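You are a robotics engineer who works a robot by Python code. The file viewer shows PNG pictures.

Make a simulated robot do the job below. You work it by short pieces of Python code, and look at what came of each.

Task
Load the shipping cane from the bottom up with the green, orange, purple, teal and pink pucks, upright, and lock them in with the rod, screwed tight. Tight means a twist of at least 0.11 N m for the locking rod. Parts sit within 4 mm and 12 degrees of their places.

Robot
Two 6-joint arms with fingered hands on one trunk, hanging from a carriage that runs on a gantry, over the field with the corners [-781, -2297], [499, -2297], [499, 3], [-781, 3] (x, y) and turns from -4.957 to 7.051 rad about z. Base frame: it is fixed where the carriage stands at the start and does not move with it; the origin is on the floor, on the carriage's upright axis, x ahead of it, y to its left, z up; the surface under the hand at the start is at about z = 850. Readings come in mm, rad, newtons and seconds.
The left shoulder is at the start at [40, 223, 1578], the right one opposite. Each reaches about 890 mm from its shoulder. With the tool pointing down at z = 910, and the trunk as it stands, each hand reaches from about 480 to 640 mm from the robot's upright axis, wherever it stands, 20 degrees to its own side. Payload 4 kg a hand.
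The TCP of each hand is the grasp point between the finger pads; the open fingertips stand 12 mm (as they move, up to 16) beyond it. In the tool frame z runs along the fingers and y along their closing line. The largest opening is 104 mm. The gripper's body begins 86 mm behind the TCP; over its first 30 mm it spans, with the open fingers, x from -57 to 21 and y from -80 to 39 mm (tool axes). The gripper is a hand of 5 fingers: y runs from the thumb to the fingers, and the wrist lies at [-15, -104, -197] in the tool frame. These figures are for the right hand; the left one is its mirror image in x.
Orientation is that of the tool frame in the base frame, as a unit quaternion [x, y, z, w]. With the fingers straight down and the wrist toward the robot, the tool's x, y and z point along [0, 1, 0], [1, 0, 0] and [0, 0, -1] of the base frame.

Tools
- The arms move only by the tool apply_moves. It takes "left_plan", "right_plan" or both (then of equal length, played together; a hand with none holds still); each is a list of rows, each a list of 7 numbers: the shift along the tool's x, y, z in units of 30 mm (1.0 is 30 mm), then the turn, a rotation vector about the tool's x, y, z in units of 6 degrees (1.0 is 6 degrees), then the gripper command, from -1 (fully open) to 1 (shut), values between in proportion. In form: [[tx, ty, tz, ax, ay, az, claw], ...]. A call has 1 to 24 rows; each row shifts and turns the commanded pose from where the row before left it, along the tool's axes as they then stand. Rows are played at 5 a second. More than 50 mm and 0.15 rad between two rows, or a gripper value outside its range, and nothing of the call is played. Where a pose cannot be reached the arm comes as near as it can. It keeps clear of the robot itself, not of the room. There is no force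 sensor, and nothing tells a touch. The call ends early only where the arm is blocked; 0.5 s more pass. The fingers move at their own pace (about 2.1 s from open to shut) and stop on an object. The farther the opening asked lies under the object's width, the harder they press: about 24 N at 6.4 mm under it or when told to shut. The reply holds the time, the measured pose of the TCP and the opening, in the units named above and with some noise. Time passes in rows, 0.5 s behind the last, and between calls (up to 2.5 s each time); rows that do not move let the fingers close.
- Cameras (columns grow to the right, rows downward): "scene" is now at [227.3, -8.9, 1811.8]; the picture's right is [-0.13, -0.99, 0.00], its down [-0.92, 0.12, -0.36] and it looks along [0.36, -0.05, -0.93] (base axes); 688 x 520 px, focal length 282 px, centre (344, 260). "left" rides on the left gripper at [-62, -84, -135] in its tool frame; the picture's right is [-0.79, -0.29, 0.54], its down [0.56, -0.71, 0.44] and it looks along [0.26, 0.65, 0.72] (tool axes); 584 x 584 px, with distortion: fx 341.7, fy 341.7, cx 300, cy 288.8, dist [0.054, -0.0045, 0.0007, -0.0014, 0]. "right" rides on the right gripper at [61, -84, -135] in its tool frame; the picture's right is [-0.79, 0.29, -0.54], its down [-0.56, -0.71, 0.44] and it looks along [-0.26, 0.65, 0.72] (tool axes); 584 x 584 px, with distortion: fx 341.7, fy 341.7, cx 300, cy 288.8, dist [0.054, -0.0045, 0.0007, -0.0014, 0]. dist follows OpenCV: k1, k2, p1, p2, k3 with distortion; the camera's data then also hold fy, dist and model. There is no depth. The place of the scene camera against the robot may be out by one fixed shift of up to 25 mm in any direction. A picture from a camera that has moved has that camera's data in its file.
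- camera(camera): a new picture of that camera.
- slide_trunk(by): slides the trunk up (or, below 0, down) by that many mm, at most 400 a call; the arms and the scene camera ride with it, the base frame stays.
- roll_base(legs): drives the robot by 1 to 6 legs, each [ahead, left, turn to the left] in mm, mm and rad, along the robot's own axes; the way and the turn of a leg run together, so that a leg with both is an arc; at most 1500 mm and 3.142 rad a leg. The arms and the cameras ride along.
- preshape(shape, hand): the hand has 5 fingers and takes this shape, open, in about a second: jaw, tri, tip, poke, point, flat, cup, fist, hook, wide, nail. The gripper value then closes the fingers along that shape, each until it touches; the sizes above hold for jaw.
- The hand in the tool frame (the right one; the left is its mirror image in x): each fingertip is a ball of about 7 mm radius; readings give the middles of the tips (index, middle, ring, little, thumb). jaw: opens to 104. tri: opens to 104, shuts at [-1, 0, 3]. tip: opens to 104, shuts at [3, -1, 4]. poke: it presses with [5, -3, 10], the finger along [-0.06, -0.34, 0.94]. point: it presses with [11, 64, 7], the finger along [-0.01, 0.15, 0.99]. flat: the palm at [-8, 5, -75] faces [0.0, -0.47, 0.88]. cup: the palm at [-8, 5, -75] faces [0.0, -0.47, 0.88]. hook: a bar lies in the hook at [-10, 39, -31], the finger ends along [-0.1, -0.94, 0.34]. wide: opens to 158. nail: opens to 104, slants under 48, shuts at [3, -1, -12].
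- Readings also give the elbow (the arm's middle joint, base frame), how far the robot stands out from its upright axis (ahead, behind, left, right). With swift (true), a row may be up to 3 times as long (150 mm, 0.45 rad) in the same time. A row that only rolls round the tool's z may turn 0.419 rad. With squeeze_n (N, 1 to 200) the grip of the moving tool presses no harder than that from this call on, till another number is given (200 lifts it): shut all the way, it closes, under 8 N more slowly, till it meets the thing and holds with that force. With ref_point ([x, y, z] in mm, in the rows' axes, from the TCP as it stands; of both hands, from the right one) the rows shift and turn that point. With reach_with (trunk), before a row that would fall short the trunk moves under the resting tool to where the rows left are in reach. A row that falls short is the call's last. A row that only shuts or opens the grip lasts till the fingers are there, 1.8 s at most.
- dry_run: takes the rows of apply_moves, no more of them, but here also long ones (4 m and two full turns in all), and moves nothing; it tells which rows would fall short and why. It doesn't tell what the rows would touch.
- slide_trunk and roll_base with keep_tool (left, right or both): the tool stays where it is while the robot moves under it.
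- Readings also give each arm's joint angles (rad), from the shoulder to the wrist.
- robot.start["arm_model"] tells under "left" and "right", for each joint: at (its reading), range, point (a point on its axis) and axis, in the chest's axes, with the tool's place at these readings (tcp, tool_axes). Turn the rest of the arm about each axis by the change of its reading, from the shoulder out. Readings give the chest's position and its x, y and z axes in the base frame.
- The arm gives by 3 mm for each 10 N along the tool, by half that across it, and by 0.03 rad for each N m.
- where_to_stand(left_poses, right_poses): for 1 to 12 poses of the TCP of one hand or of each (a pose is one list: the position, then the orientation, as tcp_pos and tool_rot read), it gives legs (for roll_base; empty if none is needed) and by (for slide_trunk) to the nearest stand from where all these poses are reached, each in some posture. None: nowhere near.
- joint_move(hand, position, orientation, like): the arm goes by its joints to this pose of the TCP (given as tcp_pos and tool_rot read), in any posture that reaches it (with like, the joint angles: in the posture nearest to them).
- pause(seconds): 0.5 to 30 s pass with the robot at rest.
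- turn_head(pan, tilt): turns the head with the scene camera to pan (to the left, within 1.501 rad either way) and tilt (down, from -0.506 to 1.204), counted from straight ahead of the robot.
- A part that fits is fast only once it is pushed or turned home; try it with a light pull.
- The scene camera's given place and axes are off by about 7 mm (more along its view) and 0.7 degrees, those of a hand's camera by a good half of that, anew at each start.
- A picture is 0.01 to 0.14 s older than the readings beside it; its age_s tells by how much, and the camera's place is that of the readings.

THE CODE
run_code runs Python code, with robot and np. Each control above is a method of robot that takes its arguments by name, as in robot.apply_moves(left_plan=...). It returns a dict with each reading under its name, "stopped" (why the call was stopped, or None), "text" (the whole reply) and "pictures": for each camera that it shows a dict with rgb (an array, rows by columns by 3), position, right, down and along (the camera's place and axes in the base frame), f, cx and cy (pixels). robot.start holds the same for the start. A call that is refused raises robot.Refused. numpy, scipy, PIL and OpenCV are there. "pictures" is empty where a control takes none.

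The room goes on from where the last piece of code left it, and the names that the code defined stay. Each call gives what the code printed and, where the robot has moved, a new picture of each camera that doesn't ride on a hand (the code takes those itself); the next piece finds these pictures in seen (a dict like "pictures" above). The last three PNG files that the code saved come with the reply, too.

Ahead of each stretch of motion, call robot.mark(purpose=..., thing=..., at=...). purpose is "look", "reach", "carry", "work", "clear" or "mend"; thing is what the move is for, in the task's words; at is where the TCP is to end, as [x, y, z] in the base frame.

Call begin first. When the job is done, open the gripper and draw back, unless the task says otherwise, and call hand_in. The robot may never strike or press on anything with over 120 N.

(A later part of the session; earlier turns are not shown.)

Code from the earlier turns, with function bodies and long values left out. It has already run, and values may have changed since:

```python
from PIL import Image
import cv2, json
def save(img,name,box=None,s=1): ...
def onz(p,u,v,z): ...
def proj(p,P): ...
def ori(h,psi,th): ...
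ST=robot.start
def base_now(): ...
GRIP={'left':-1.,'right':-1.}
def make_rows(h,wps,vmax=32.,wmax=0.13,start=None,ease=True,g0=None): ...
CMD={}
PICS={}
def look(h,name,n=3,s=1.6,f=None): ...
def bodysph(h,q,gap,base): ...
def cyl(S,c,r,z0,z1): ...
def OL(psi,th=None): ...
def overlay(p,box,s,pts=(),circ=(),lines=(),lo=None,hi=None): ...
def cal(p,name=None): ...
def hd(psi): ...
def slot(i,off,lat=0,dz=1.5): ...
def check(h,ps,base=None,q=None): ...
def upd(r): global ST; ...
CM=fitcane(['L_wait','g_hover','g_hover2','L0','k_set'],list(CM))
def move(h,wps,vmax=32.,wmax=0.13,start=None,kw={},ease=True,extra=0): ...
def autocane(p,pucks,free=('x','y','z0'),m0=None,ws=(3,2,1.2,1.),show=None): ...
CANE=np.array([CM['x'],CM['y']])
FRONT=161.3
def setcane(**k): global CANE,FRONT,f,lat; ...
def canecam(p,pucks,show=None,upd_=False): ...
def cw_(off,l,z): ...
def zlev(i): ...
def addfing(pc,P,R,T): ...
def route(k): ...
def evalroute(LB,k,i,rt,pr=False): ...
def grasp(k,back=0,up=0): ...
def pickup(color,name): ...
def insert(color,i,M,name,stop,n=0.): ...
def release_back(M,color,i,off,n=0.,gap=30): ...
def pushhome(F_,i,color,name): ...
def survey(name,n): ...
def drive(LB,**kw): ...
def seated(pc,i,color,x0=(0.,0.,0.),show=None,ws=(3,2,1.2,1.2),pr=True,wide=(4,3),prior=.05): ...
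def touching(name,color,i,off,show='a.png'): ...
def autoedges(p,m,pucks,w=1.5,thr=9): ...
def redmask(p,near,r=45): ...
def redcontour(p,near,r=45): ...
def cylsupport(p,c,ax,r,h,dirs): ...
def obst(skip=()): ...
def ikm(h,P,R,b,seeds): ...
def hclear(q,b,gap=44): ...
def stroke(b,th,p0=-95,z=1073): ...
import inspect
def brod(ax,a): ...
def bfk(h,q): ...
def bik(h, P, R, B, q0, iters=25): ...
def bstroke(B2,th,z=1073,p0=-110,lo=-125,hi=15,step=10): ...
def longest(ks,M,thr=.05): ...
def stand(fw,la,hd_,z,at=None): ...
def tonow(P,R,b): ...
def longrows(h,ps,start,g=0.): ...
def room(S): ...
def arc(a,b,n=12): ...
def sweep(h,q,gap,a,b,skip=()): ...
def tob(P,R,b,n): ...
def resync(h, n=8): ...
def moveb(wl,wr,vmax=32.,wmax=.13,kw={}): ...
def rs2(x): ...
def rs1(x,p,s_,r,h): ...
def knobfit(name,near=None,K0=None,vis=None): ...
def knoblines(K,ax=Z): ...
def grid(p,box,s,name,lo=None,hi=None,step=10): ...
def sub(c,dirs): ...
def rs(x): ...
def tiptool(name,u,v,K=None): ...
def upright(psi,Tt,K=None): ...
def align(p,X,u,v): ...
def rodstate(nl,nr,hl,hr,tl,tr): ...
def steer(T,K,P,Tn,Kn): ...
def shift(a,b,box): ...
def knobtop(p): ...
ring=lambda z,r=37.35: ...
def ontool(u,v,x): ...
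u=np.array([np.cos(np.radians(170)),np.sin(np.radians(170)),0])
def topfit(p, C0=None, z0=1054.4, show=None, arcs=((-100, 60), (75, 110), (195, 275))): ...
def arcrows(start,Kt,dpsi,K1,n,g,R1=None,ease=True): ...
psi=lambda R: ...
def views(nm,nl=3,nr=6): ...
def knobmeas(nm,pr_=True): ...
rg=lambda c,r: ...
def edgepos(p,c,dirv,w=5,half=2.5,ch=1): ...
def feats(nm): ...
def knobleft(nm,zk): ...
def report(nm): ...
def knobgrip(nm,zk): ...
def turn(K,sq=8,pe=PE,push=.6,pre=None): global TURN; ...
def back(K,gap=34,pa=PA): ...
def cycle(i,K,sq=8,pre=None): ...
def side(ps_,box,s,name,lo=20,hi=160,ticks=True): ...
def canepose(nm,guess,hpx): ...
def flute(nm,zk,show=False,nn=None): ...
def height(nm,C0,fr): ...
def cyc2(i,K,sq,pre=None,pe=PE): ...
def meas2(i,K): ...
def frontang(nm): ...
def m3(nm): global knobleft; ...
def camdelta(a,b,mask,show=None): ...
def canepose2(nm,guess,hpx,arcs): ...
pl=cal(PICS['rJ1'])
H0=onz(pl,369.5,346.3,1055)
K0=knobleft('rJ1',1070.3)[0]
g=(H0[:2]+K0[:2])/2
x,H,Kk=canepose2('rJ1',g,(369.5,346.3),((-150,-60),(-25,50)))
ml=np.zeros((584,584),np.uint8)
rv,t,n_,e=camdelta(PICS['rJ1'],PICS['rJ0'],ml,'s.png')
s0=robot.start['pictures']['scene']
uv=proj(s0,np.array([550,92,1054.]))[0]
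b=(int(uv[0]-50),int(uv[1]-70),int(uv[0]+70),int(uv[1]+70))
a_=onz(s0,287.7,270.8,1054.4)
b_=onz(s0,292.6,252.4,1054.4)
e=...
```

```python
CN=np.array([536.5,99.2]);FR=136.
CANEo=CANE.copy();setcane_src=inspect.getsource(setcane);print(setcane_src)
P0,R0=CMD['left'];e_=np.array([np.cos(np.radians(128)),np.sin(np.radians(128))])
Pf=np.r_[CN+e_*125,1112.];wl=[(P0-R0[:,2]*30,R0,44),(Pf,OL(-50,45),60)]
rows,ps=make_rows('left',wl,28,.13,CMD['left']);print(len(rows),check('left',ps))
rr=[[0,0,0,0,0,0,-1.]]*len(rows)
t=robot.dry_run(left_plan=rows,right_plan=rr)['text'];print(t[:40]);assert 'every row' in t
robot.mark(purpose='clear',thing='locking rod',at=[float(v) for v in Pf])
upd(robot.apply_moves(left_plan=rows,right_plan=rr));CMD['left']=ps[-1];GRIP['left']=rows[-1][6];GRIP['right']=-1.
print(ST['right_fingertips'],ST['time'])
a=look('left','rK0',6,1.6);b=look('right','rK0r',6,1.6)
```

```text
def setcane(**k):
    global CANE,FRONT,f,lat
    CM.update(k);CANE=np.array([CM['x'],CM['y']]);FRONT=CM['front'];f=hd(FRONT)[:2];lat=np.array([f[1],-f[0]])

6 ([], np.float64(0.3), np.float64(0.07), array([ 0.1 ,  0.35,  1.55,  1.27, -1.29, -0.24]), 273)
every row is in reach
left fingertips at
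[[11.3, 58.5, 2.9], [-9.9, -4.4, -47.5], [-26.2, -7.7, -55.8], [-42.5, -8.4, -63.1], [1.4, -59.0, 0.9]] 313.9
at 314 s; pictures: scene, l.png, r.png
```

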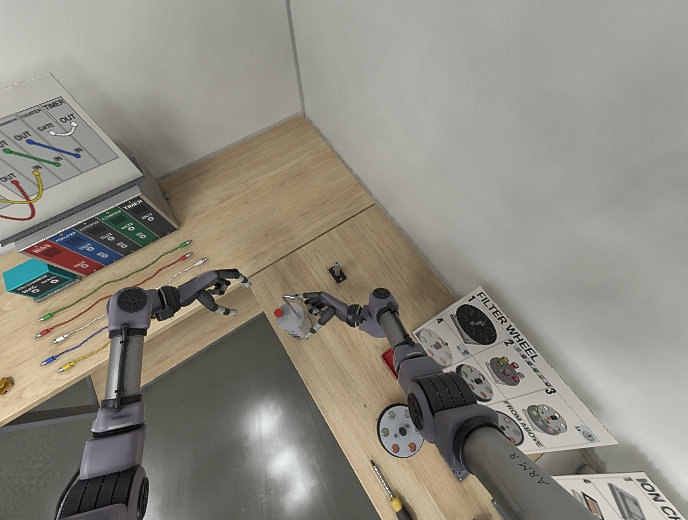

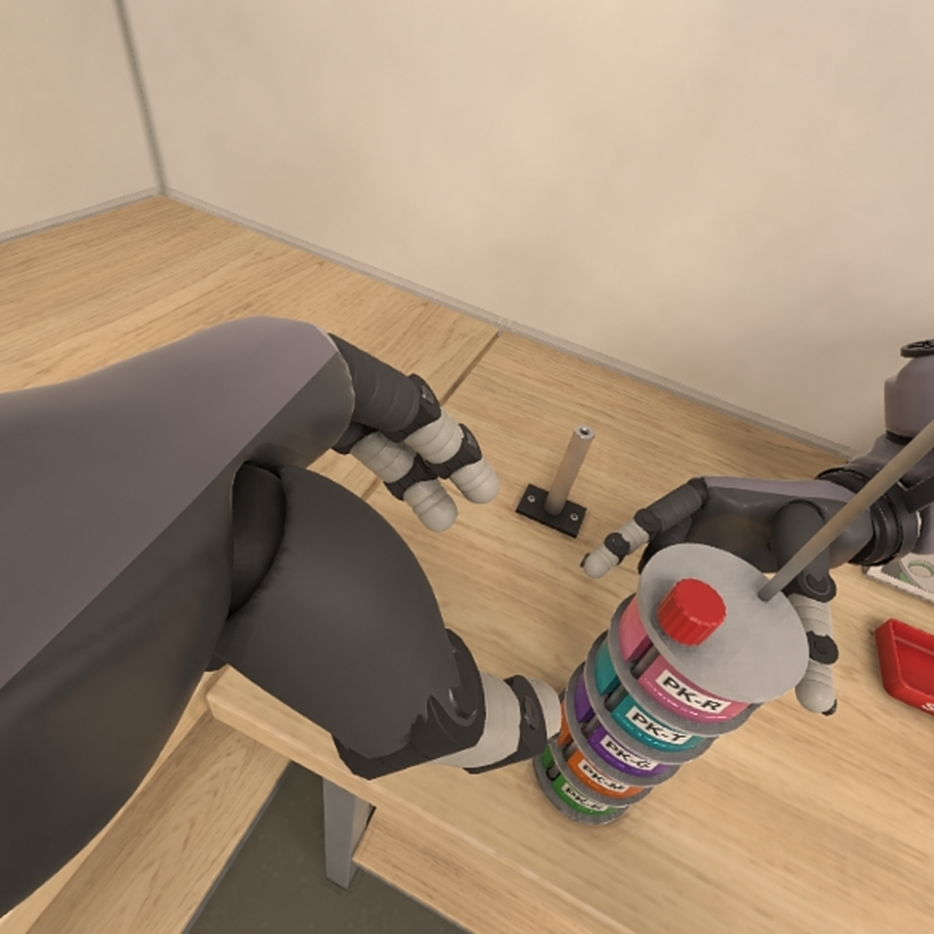

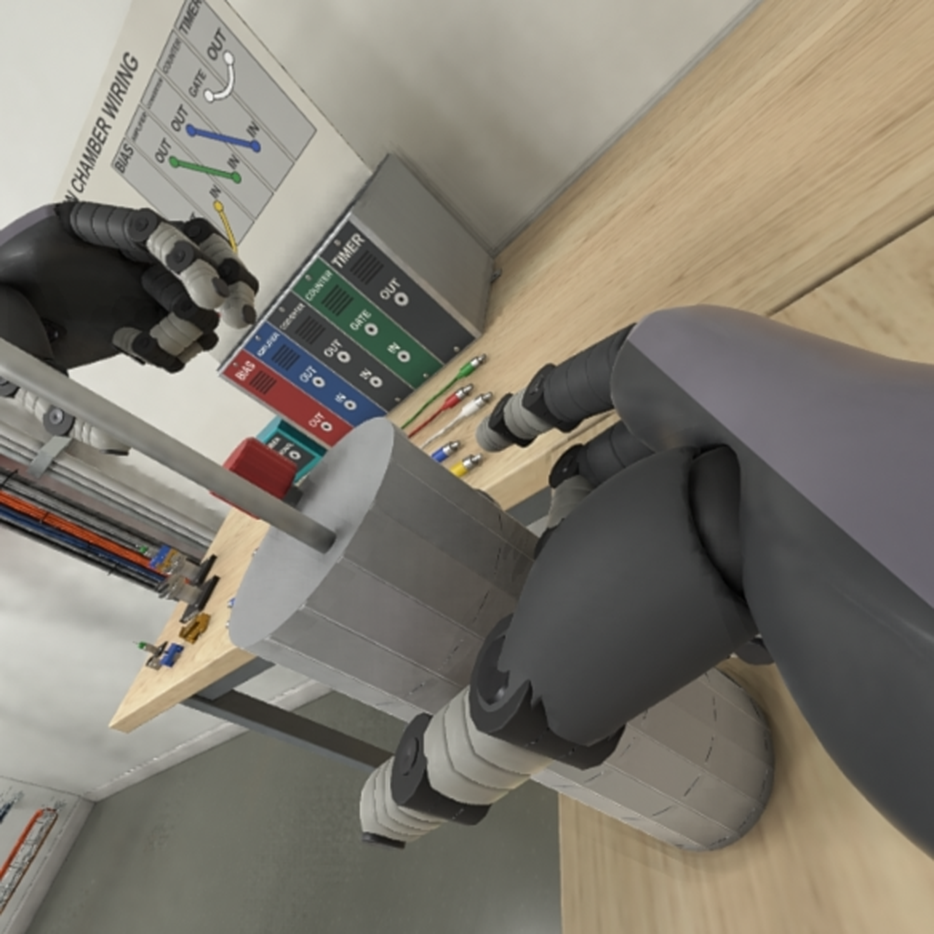

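```python
pl=cal(PICS['rK0']);H0=onz(pl,478.5,372.3,1055);x,n_,e=topfit(pl,C0=(538.5,99.5),z0=1055.,arcs=((-170,-60),(-20,70)));print(x,n_,e,H0,np.degrees(np.arctan2(*(x-onz(pl,478.5,372.3,x[2]))[1::-1])))
CMo=dict(CM);setcane(x=float(x[0]),y=float(x[1]),front=137.5)
pc=cal(PICS['rK0']);m,E=autocane(pc,[slot(k,0,0,0) for k in range(5)],free=('x','y','z0','front'),ws=(4,3,2,1.2,1.),show=(320,320,530,530));setcane(x=m['x'],y=m['y'],front=m['front'])
pc,P,R=canecam(PICS['rK0'],[slot(k,0,0,0) for k in range(5)]);addfing(pc,P,R,np.array(ST['left_fingertips']))
for i,c_ in enumerate(['green','orange','purple','teal','pink']):
    try: seated(pc,i,c_,(0,0,0))
    except Exception as e: print(c_,'no fit',e)
save(PICS['rK0']['rgb'],'l.png',(320,325,525,530),5)
```

```text
[ 535.41   99.66 1054.66] 88 0.1906603805243389 [ 554.83   80.79 1055.  ] 136.05533098169087
cane {'x': 535.4, 'y': 99.66, 'z0': 857.19, 'front': 137.75} n 182 med res 0.09
cane {'x': 535.38, 'y': 99.66, 'z0': 857.2} n 182 med res 0.10
cane {'x': 535.37, 'y': 99.67, 'z0': 857.22, 'front': 137.69} n 181 med res 0.09
green seated: off -4.61 lat 0.06 notch 2.6 deg; notch centre at rod: lat -1.23; n {'b': (19, 20), 's': (0, 0), 'n': (6, 6), 'l': (0, 0)}
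orange seated: off 1.24 lat 2.70 notch 2.5 deg; notch centre at rod: lat 1.46; n {'b': (12, 15), 's': (0, 0), 'n': (31, 32), 'l': (13, 13)}
purple seated: off -0.43 lat -0.35 notch -2.5 deg; notch centre at rod: lat 0.87; n {'b': (30, 34), 's': (0, 0), 'n': (19, 28), 'l': (20, 20)}
teal seated: off -0.24 lat 0.11 notch -1.1 deg; notch centre at rod: lat 0.65; n {'b': (32, 33), 's': (1, 4), 'n': (17, 31), 'l': (21, 21)}
pink seated: off -1.54 lat 1.37 notch -1.0 deg; notch centre at rod: lat 1.85; n {'b': (18, 29), 's': (4, 4), 'n': (16, 32), 'l': (13, 17)}
at 314 s; pictures: a.png, l.png
```

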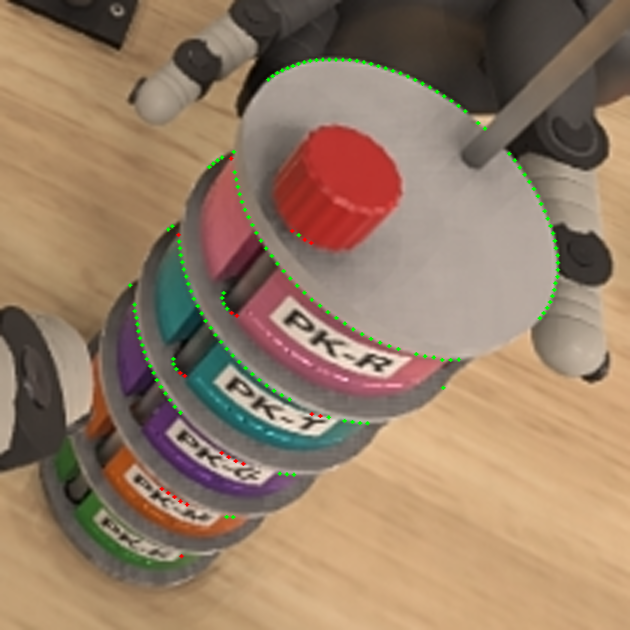

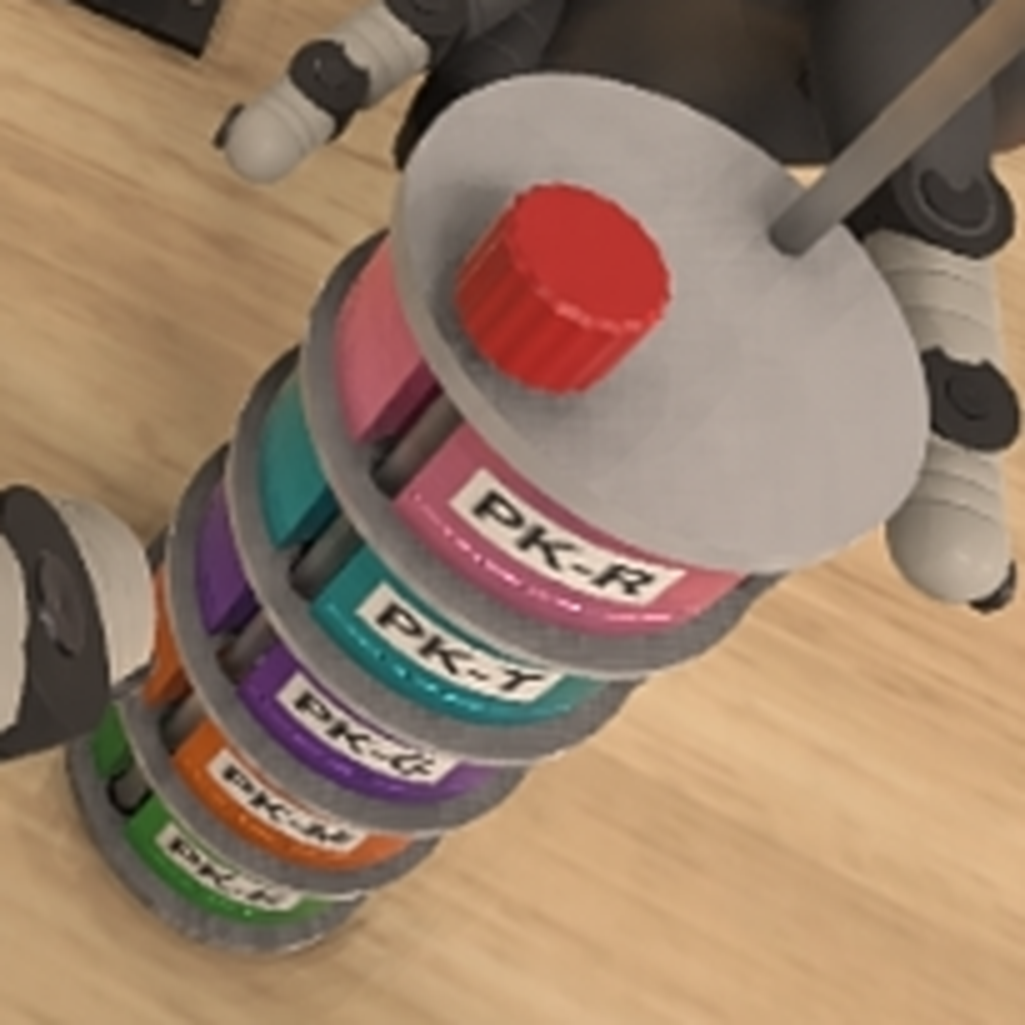

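```python
t_=np.radians(FRONT+np.arange(-75,110,2.5))[:,None];rg2=lambda z,r,c=None:np.c_[(CANE if c is None else c)+r*np.c_[np.cos(t_),np.sin(t_)],np.full(len(t_),z)]
L=[rg2(zlev(i),37.35) for i in range(5)]+[rg2(851,37.35)]
Image.fromarray(overlay(pc,(325,410,465,525),8,lines=L,lo=0,hi=220)).save('l.png')
```

```text
at 314 s; pictures: l.png
```

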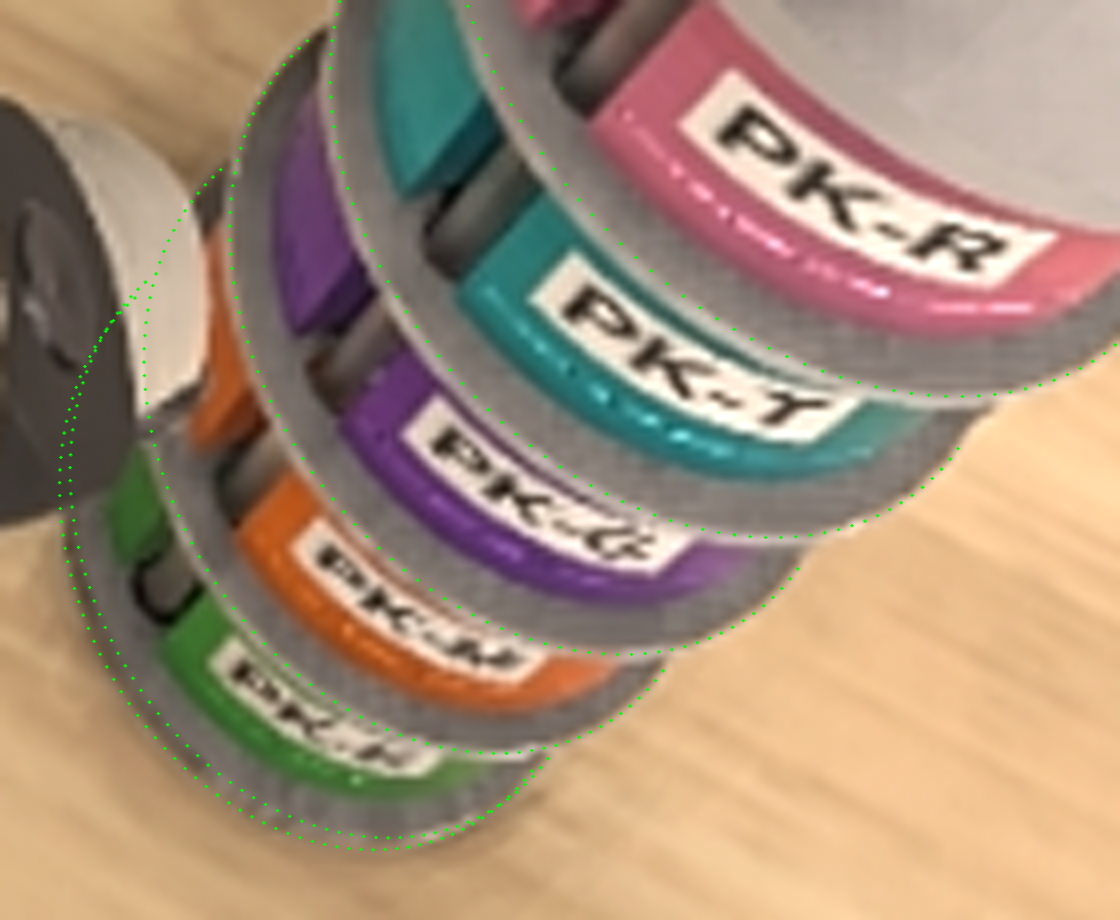

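```python
pc['fing']=[(np.array([325.,440.]),27)]
for i,c_ in enumerate(['green','orange','purple','teal','pink']):
    for x0 in ((0,0,0),):
        try: seated(pc,i,c_,x0,ws=(2.2,1.5,1.2,1.2),wide=(2.5,))
        except Exception as e: print(c_,'no fit',e)
L=[]
for i in range(5):
    L.append(rg2(zlev(i)+.4,32.6));c_=cw_(0,0,zlev(i))
    for s_ in (-1,1): L.append(np.array([c_+hd(FRONT)*32.7+hd(FRONT+90)*4.55*s_+[0,0,h] for h in np.arange(2,22,2.)]))
Image.fromarray(overlay(pc,(330,385,480,520),8,lines=L,lo=0,hi=220)).save('l.png')
```

```text
green seated: off 0.27 lat -0.73 notch -0.5 deg; notch centre at rod: lat -0.50; n {'b': (27, 28), 's': (0, 0), 'n': (20, 27), 'l': (16, 16)}
orange seated: off -0.48 lat -0.76 notch -4.2 deg; notch centre at rod: lat 1.27; n {'b': (25, 25), 's': (0, 0), 'n': (17, 23), 'l': (17, 17)}
purple seated: off -0.44 lat -0.37 notch -2.5 deg; notch centre at rod: lat 0.87; n {'b': (30, 34), 's': (0, 0), 'n': (15, 28), 'l': (20, 20)}
teal seated: off -0.32 lat 0.08 notch -1.2 deg; notch centre at rod: lat 0.68; n {'b': (31, 35), 's': (1, 4), 'n': (17, 31), 'l': (22, 22)}
pink seated: off -1.97 lat 0.14 notch -3.2 deg; notch centre at rod: lat 1.70; n {'b': (23, 27), 's': (4, 4), 'n': (16, 22), 'l': (23, 23)}
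at 314 s; pictures: l.png
```

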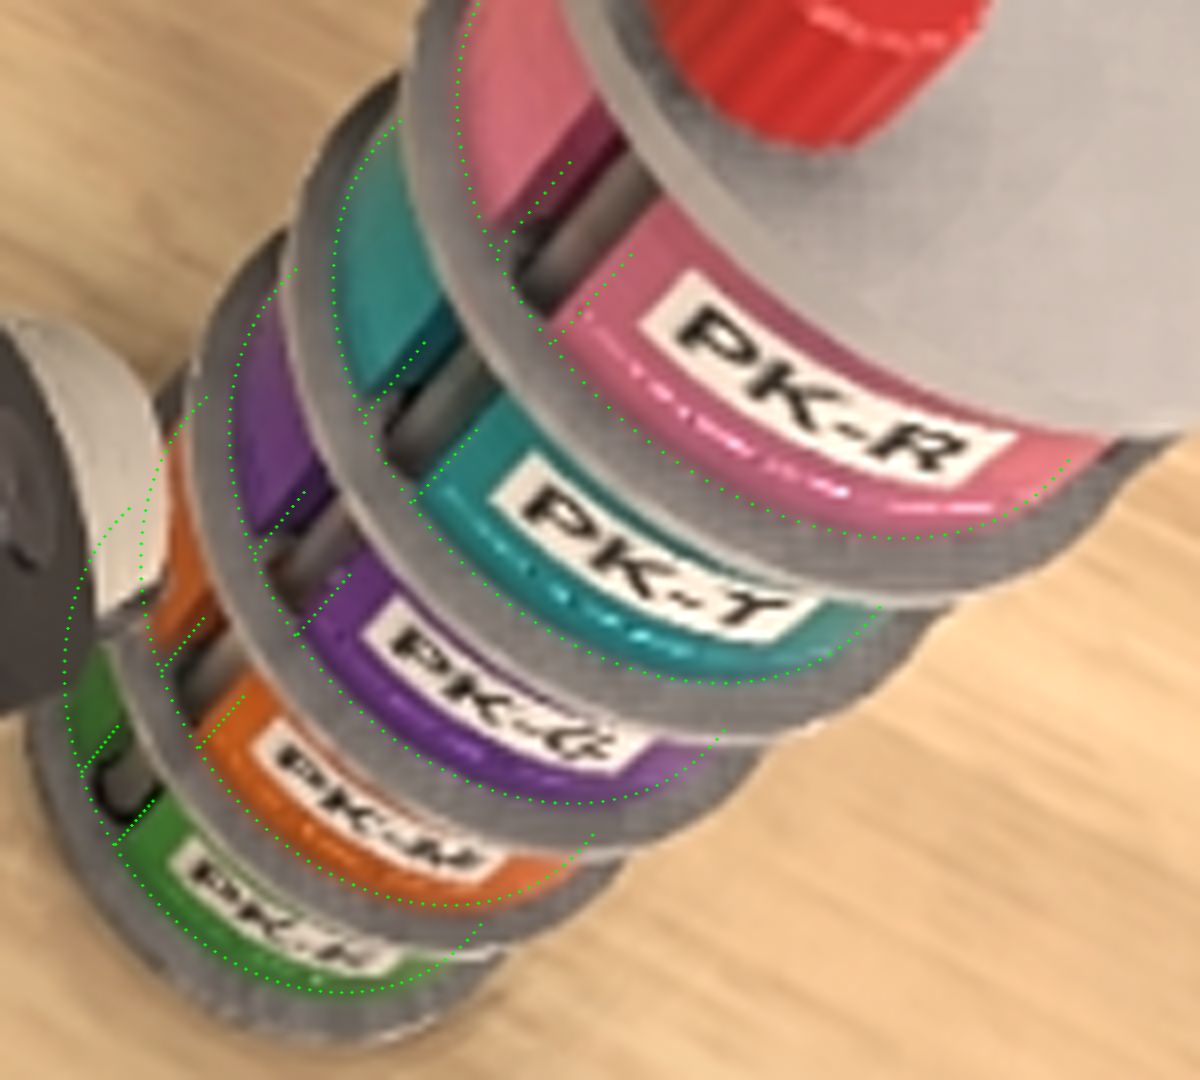

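```python
P0,R0=CMD['right'];Pf=P0-u*85+[0,0,22];wr=[(P0-u*35+[0,0,3],R0,104),(Pf,ori('right',162,12),104)]
rows,ps=make_rows('right',wr,28,.13,CMD['right']);q=check('right',ps)[3];S,nh=bodysph('right',q,104,base_now());print('poster/wall',room(S),'holder',cyl(S,np.array([744,188]),8,850,960).min())
robot.mark(purpose='clear',thing='shipping cane',at=[float(v) for v in Pf])
move('right',wr,start=CMD['right'],vmax=28)
a=look('left','rZ',5,None);b=look('right','rZr',5,1.6);c=look('scene','rZs',3,1.6)
print('cane shift px',shift(PICS['rK0'],a,(380,400,470,490)));save(a['rgb'],'l.png',(280,230,584,534),3)
```

```text
poster/wall (65, 203) holder 88.91995109130218
right 5 rows; at [ 642.3   81.  1028.5] err [-0.79  2.42  0.1 ] rot err deg [0.24 0.13 0.35] gap 98.2 margin 0.08 elbow 251
cane shift px [ 0.44 -0.46]
at 315 s; pictures: scene, r.png, s.png, l.png
```

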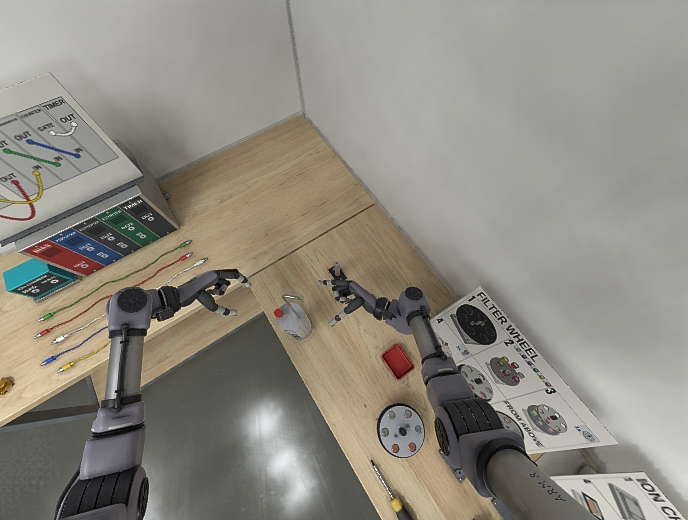

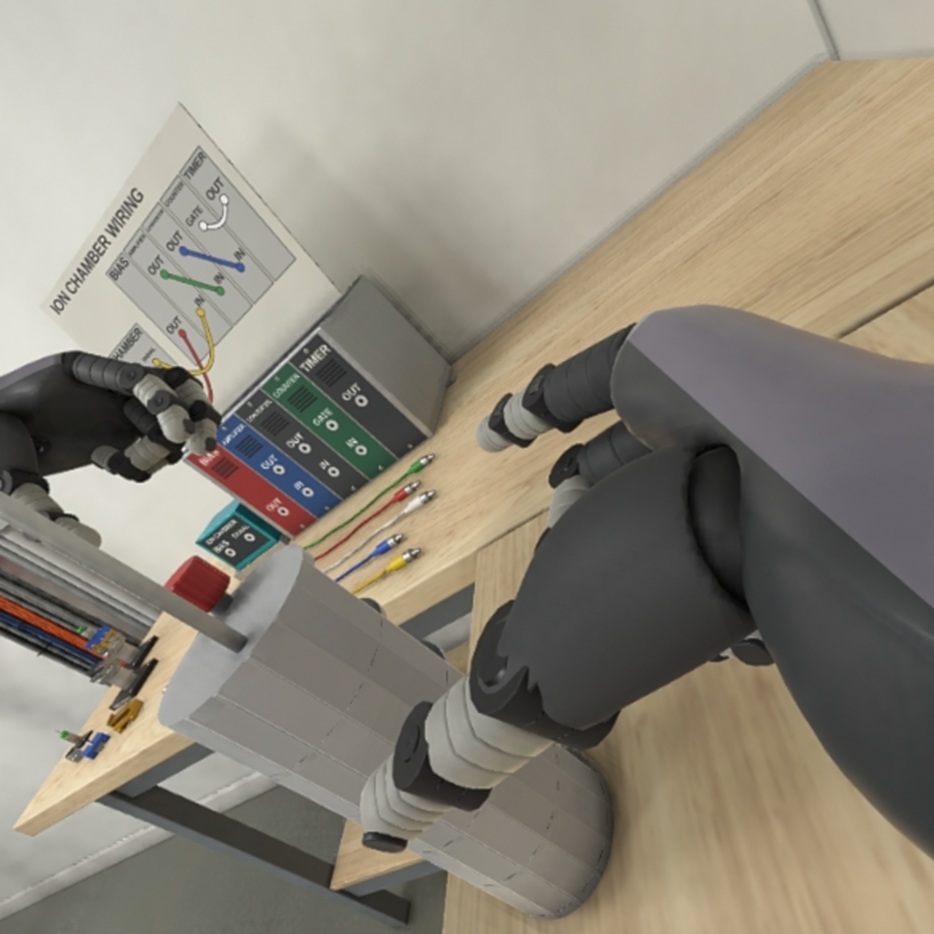

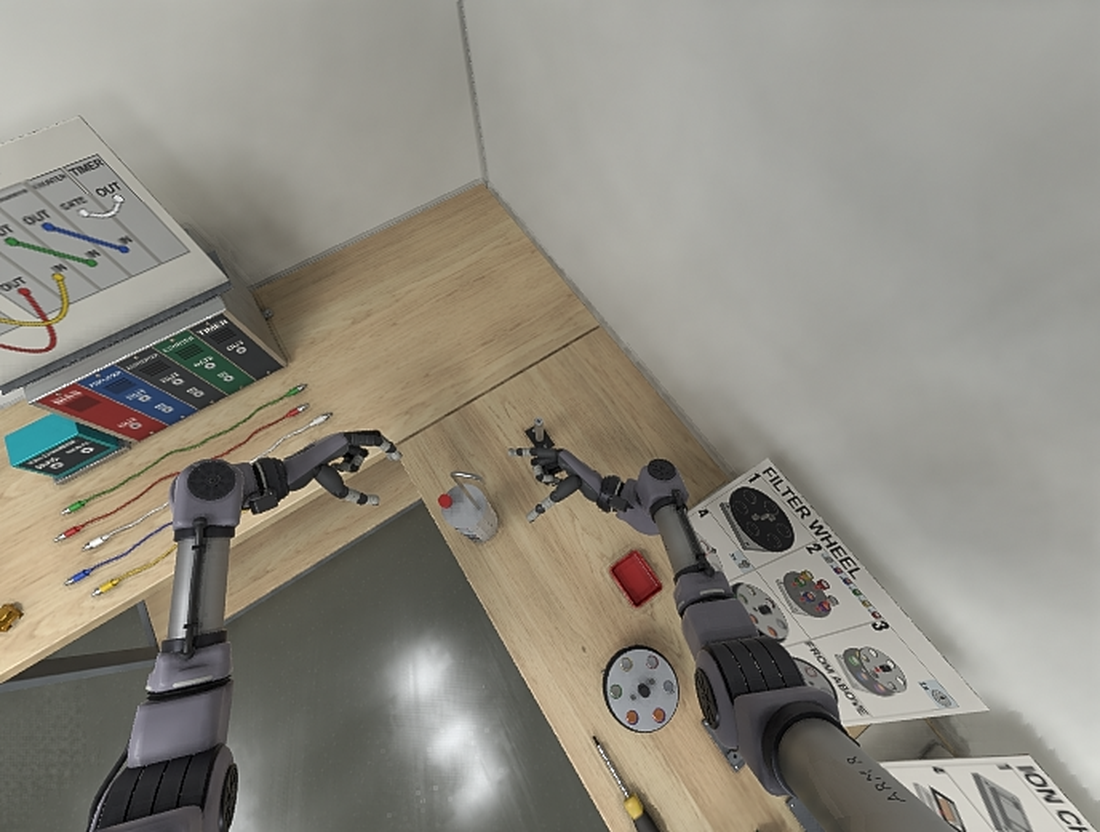

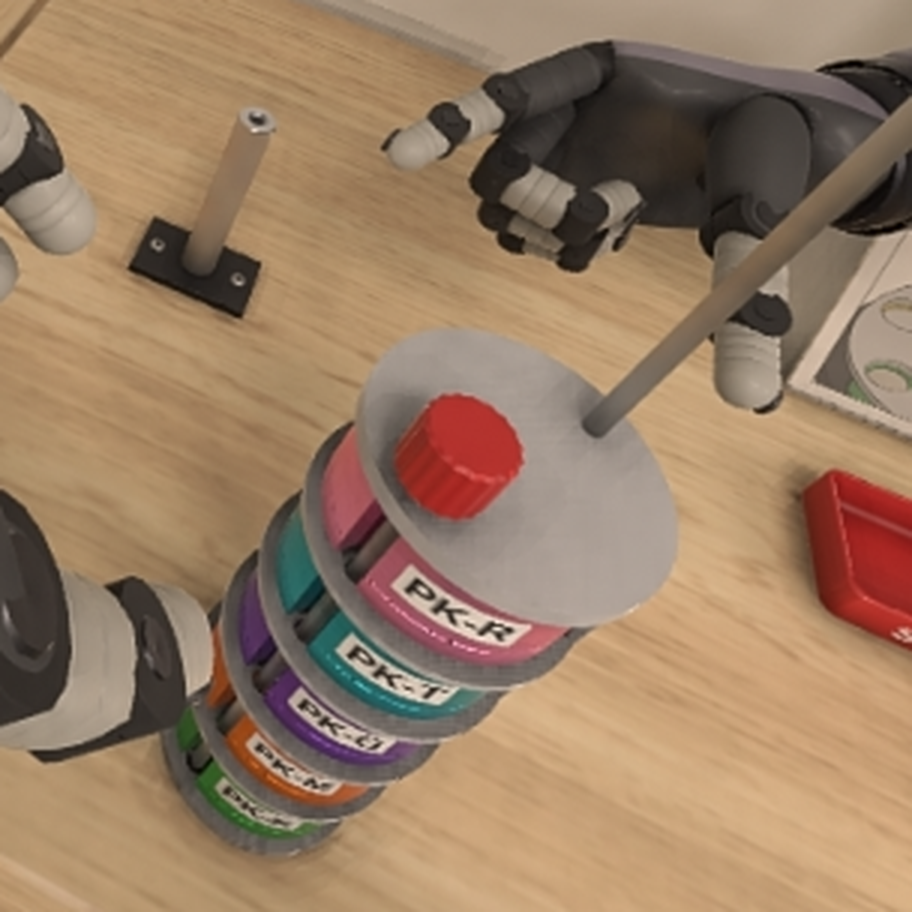

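Request:
hand_in()

```text
Handed in.
```

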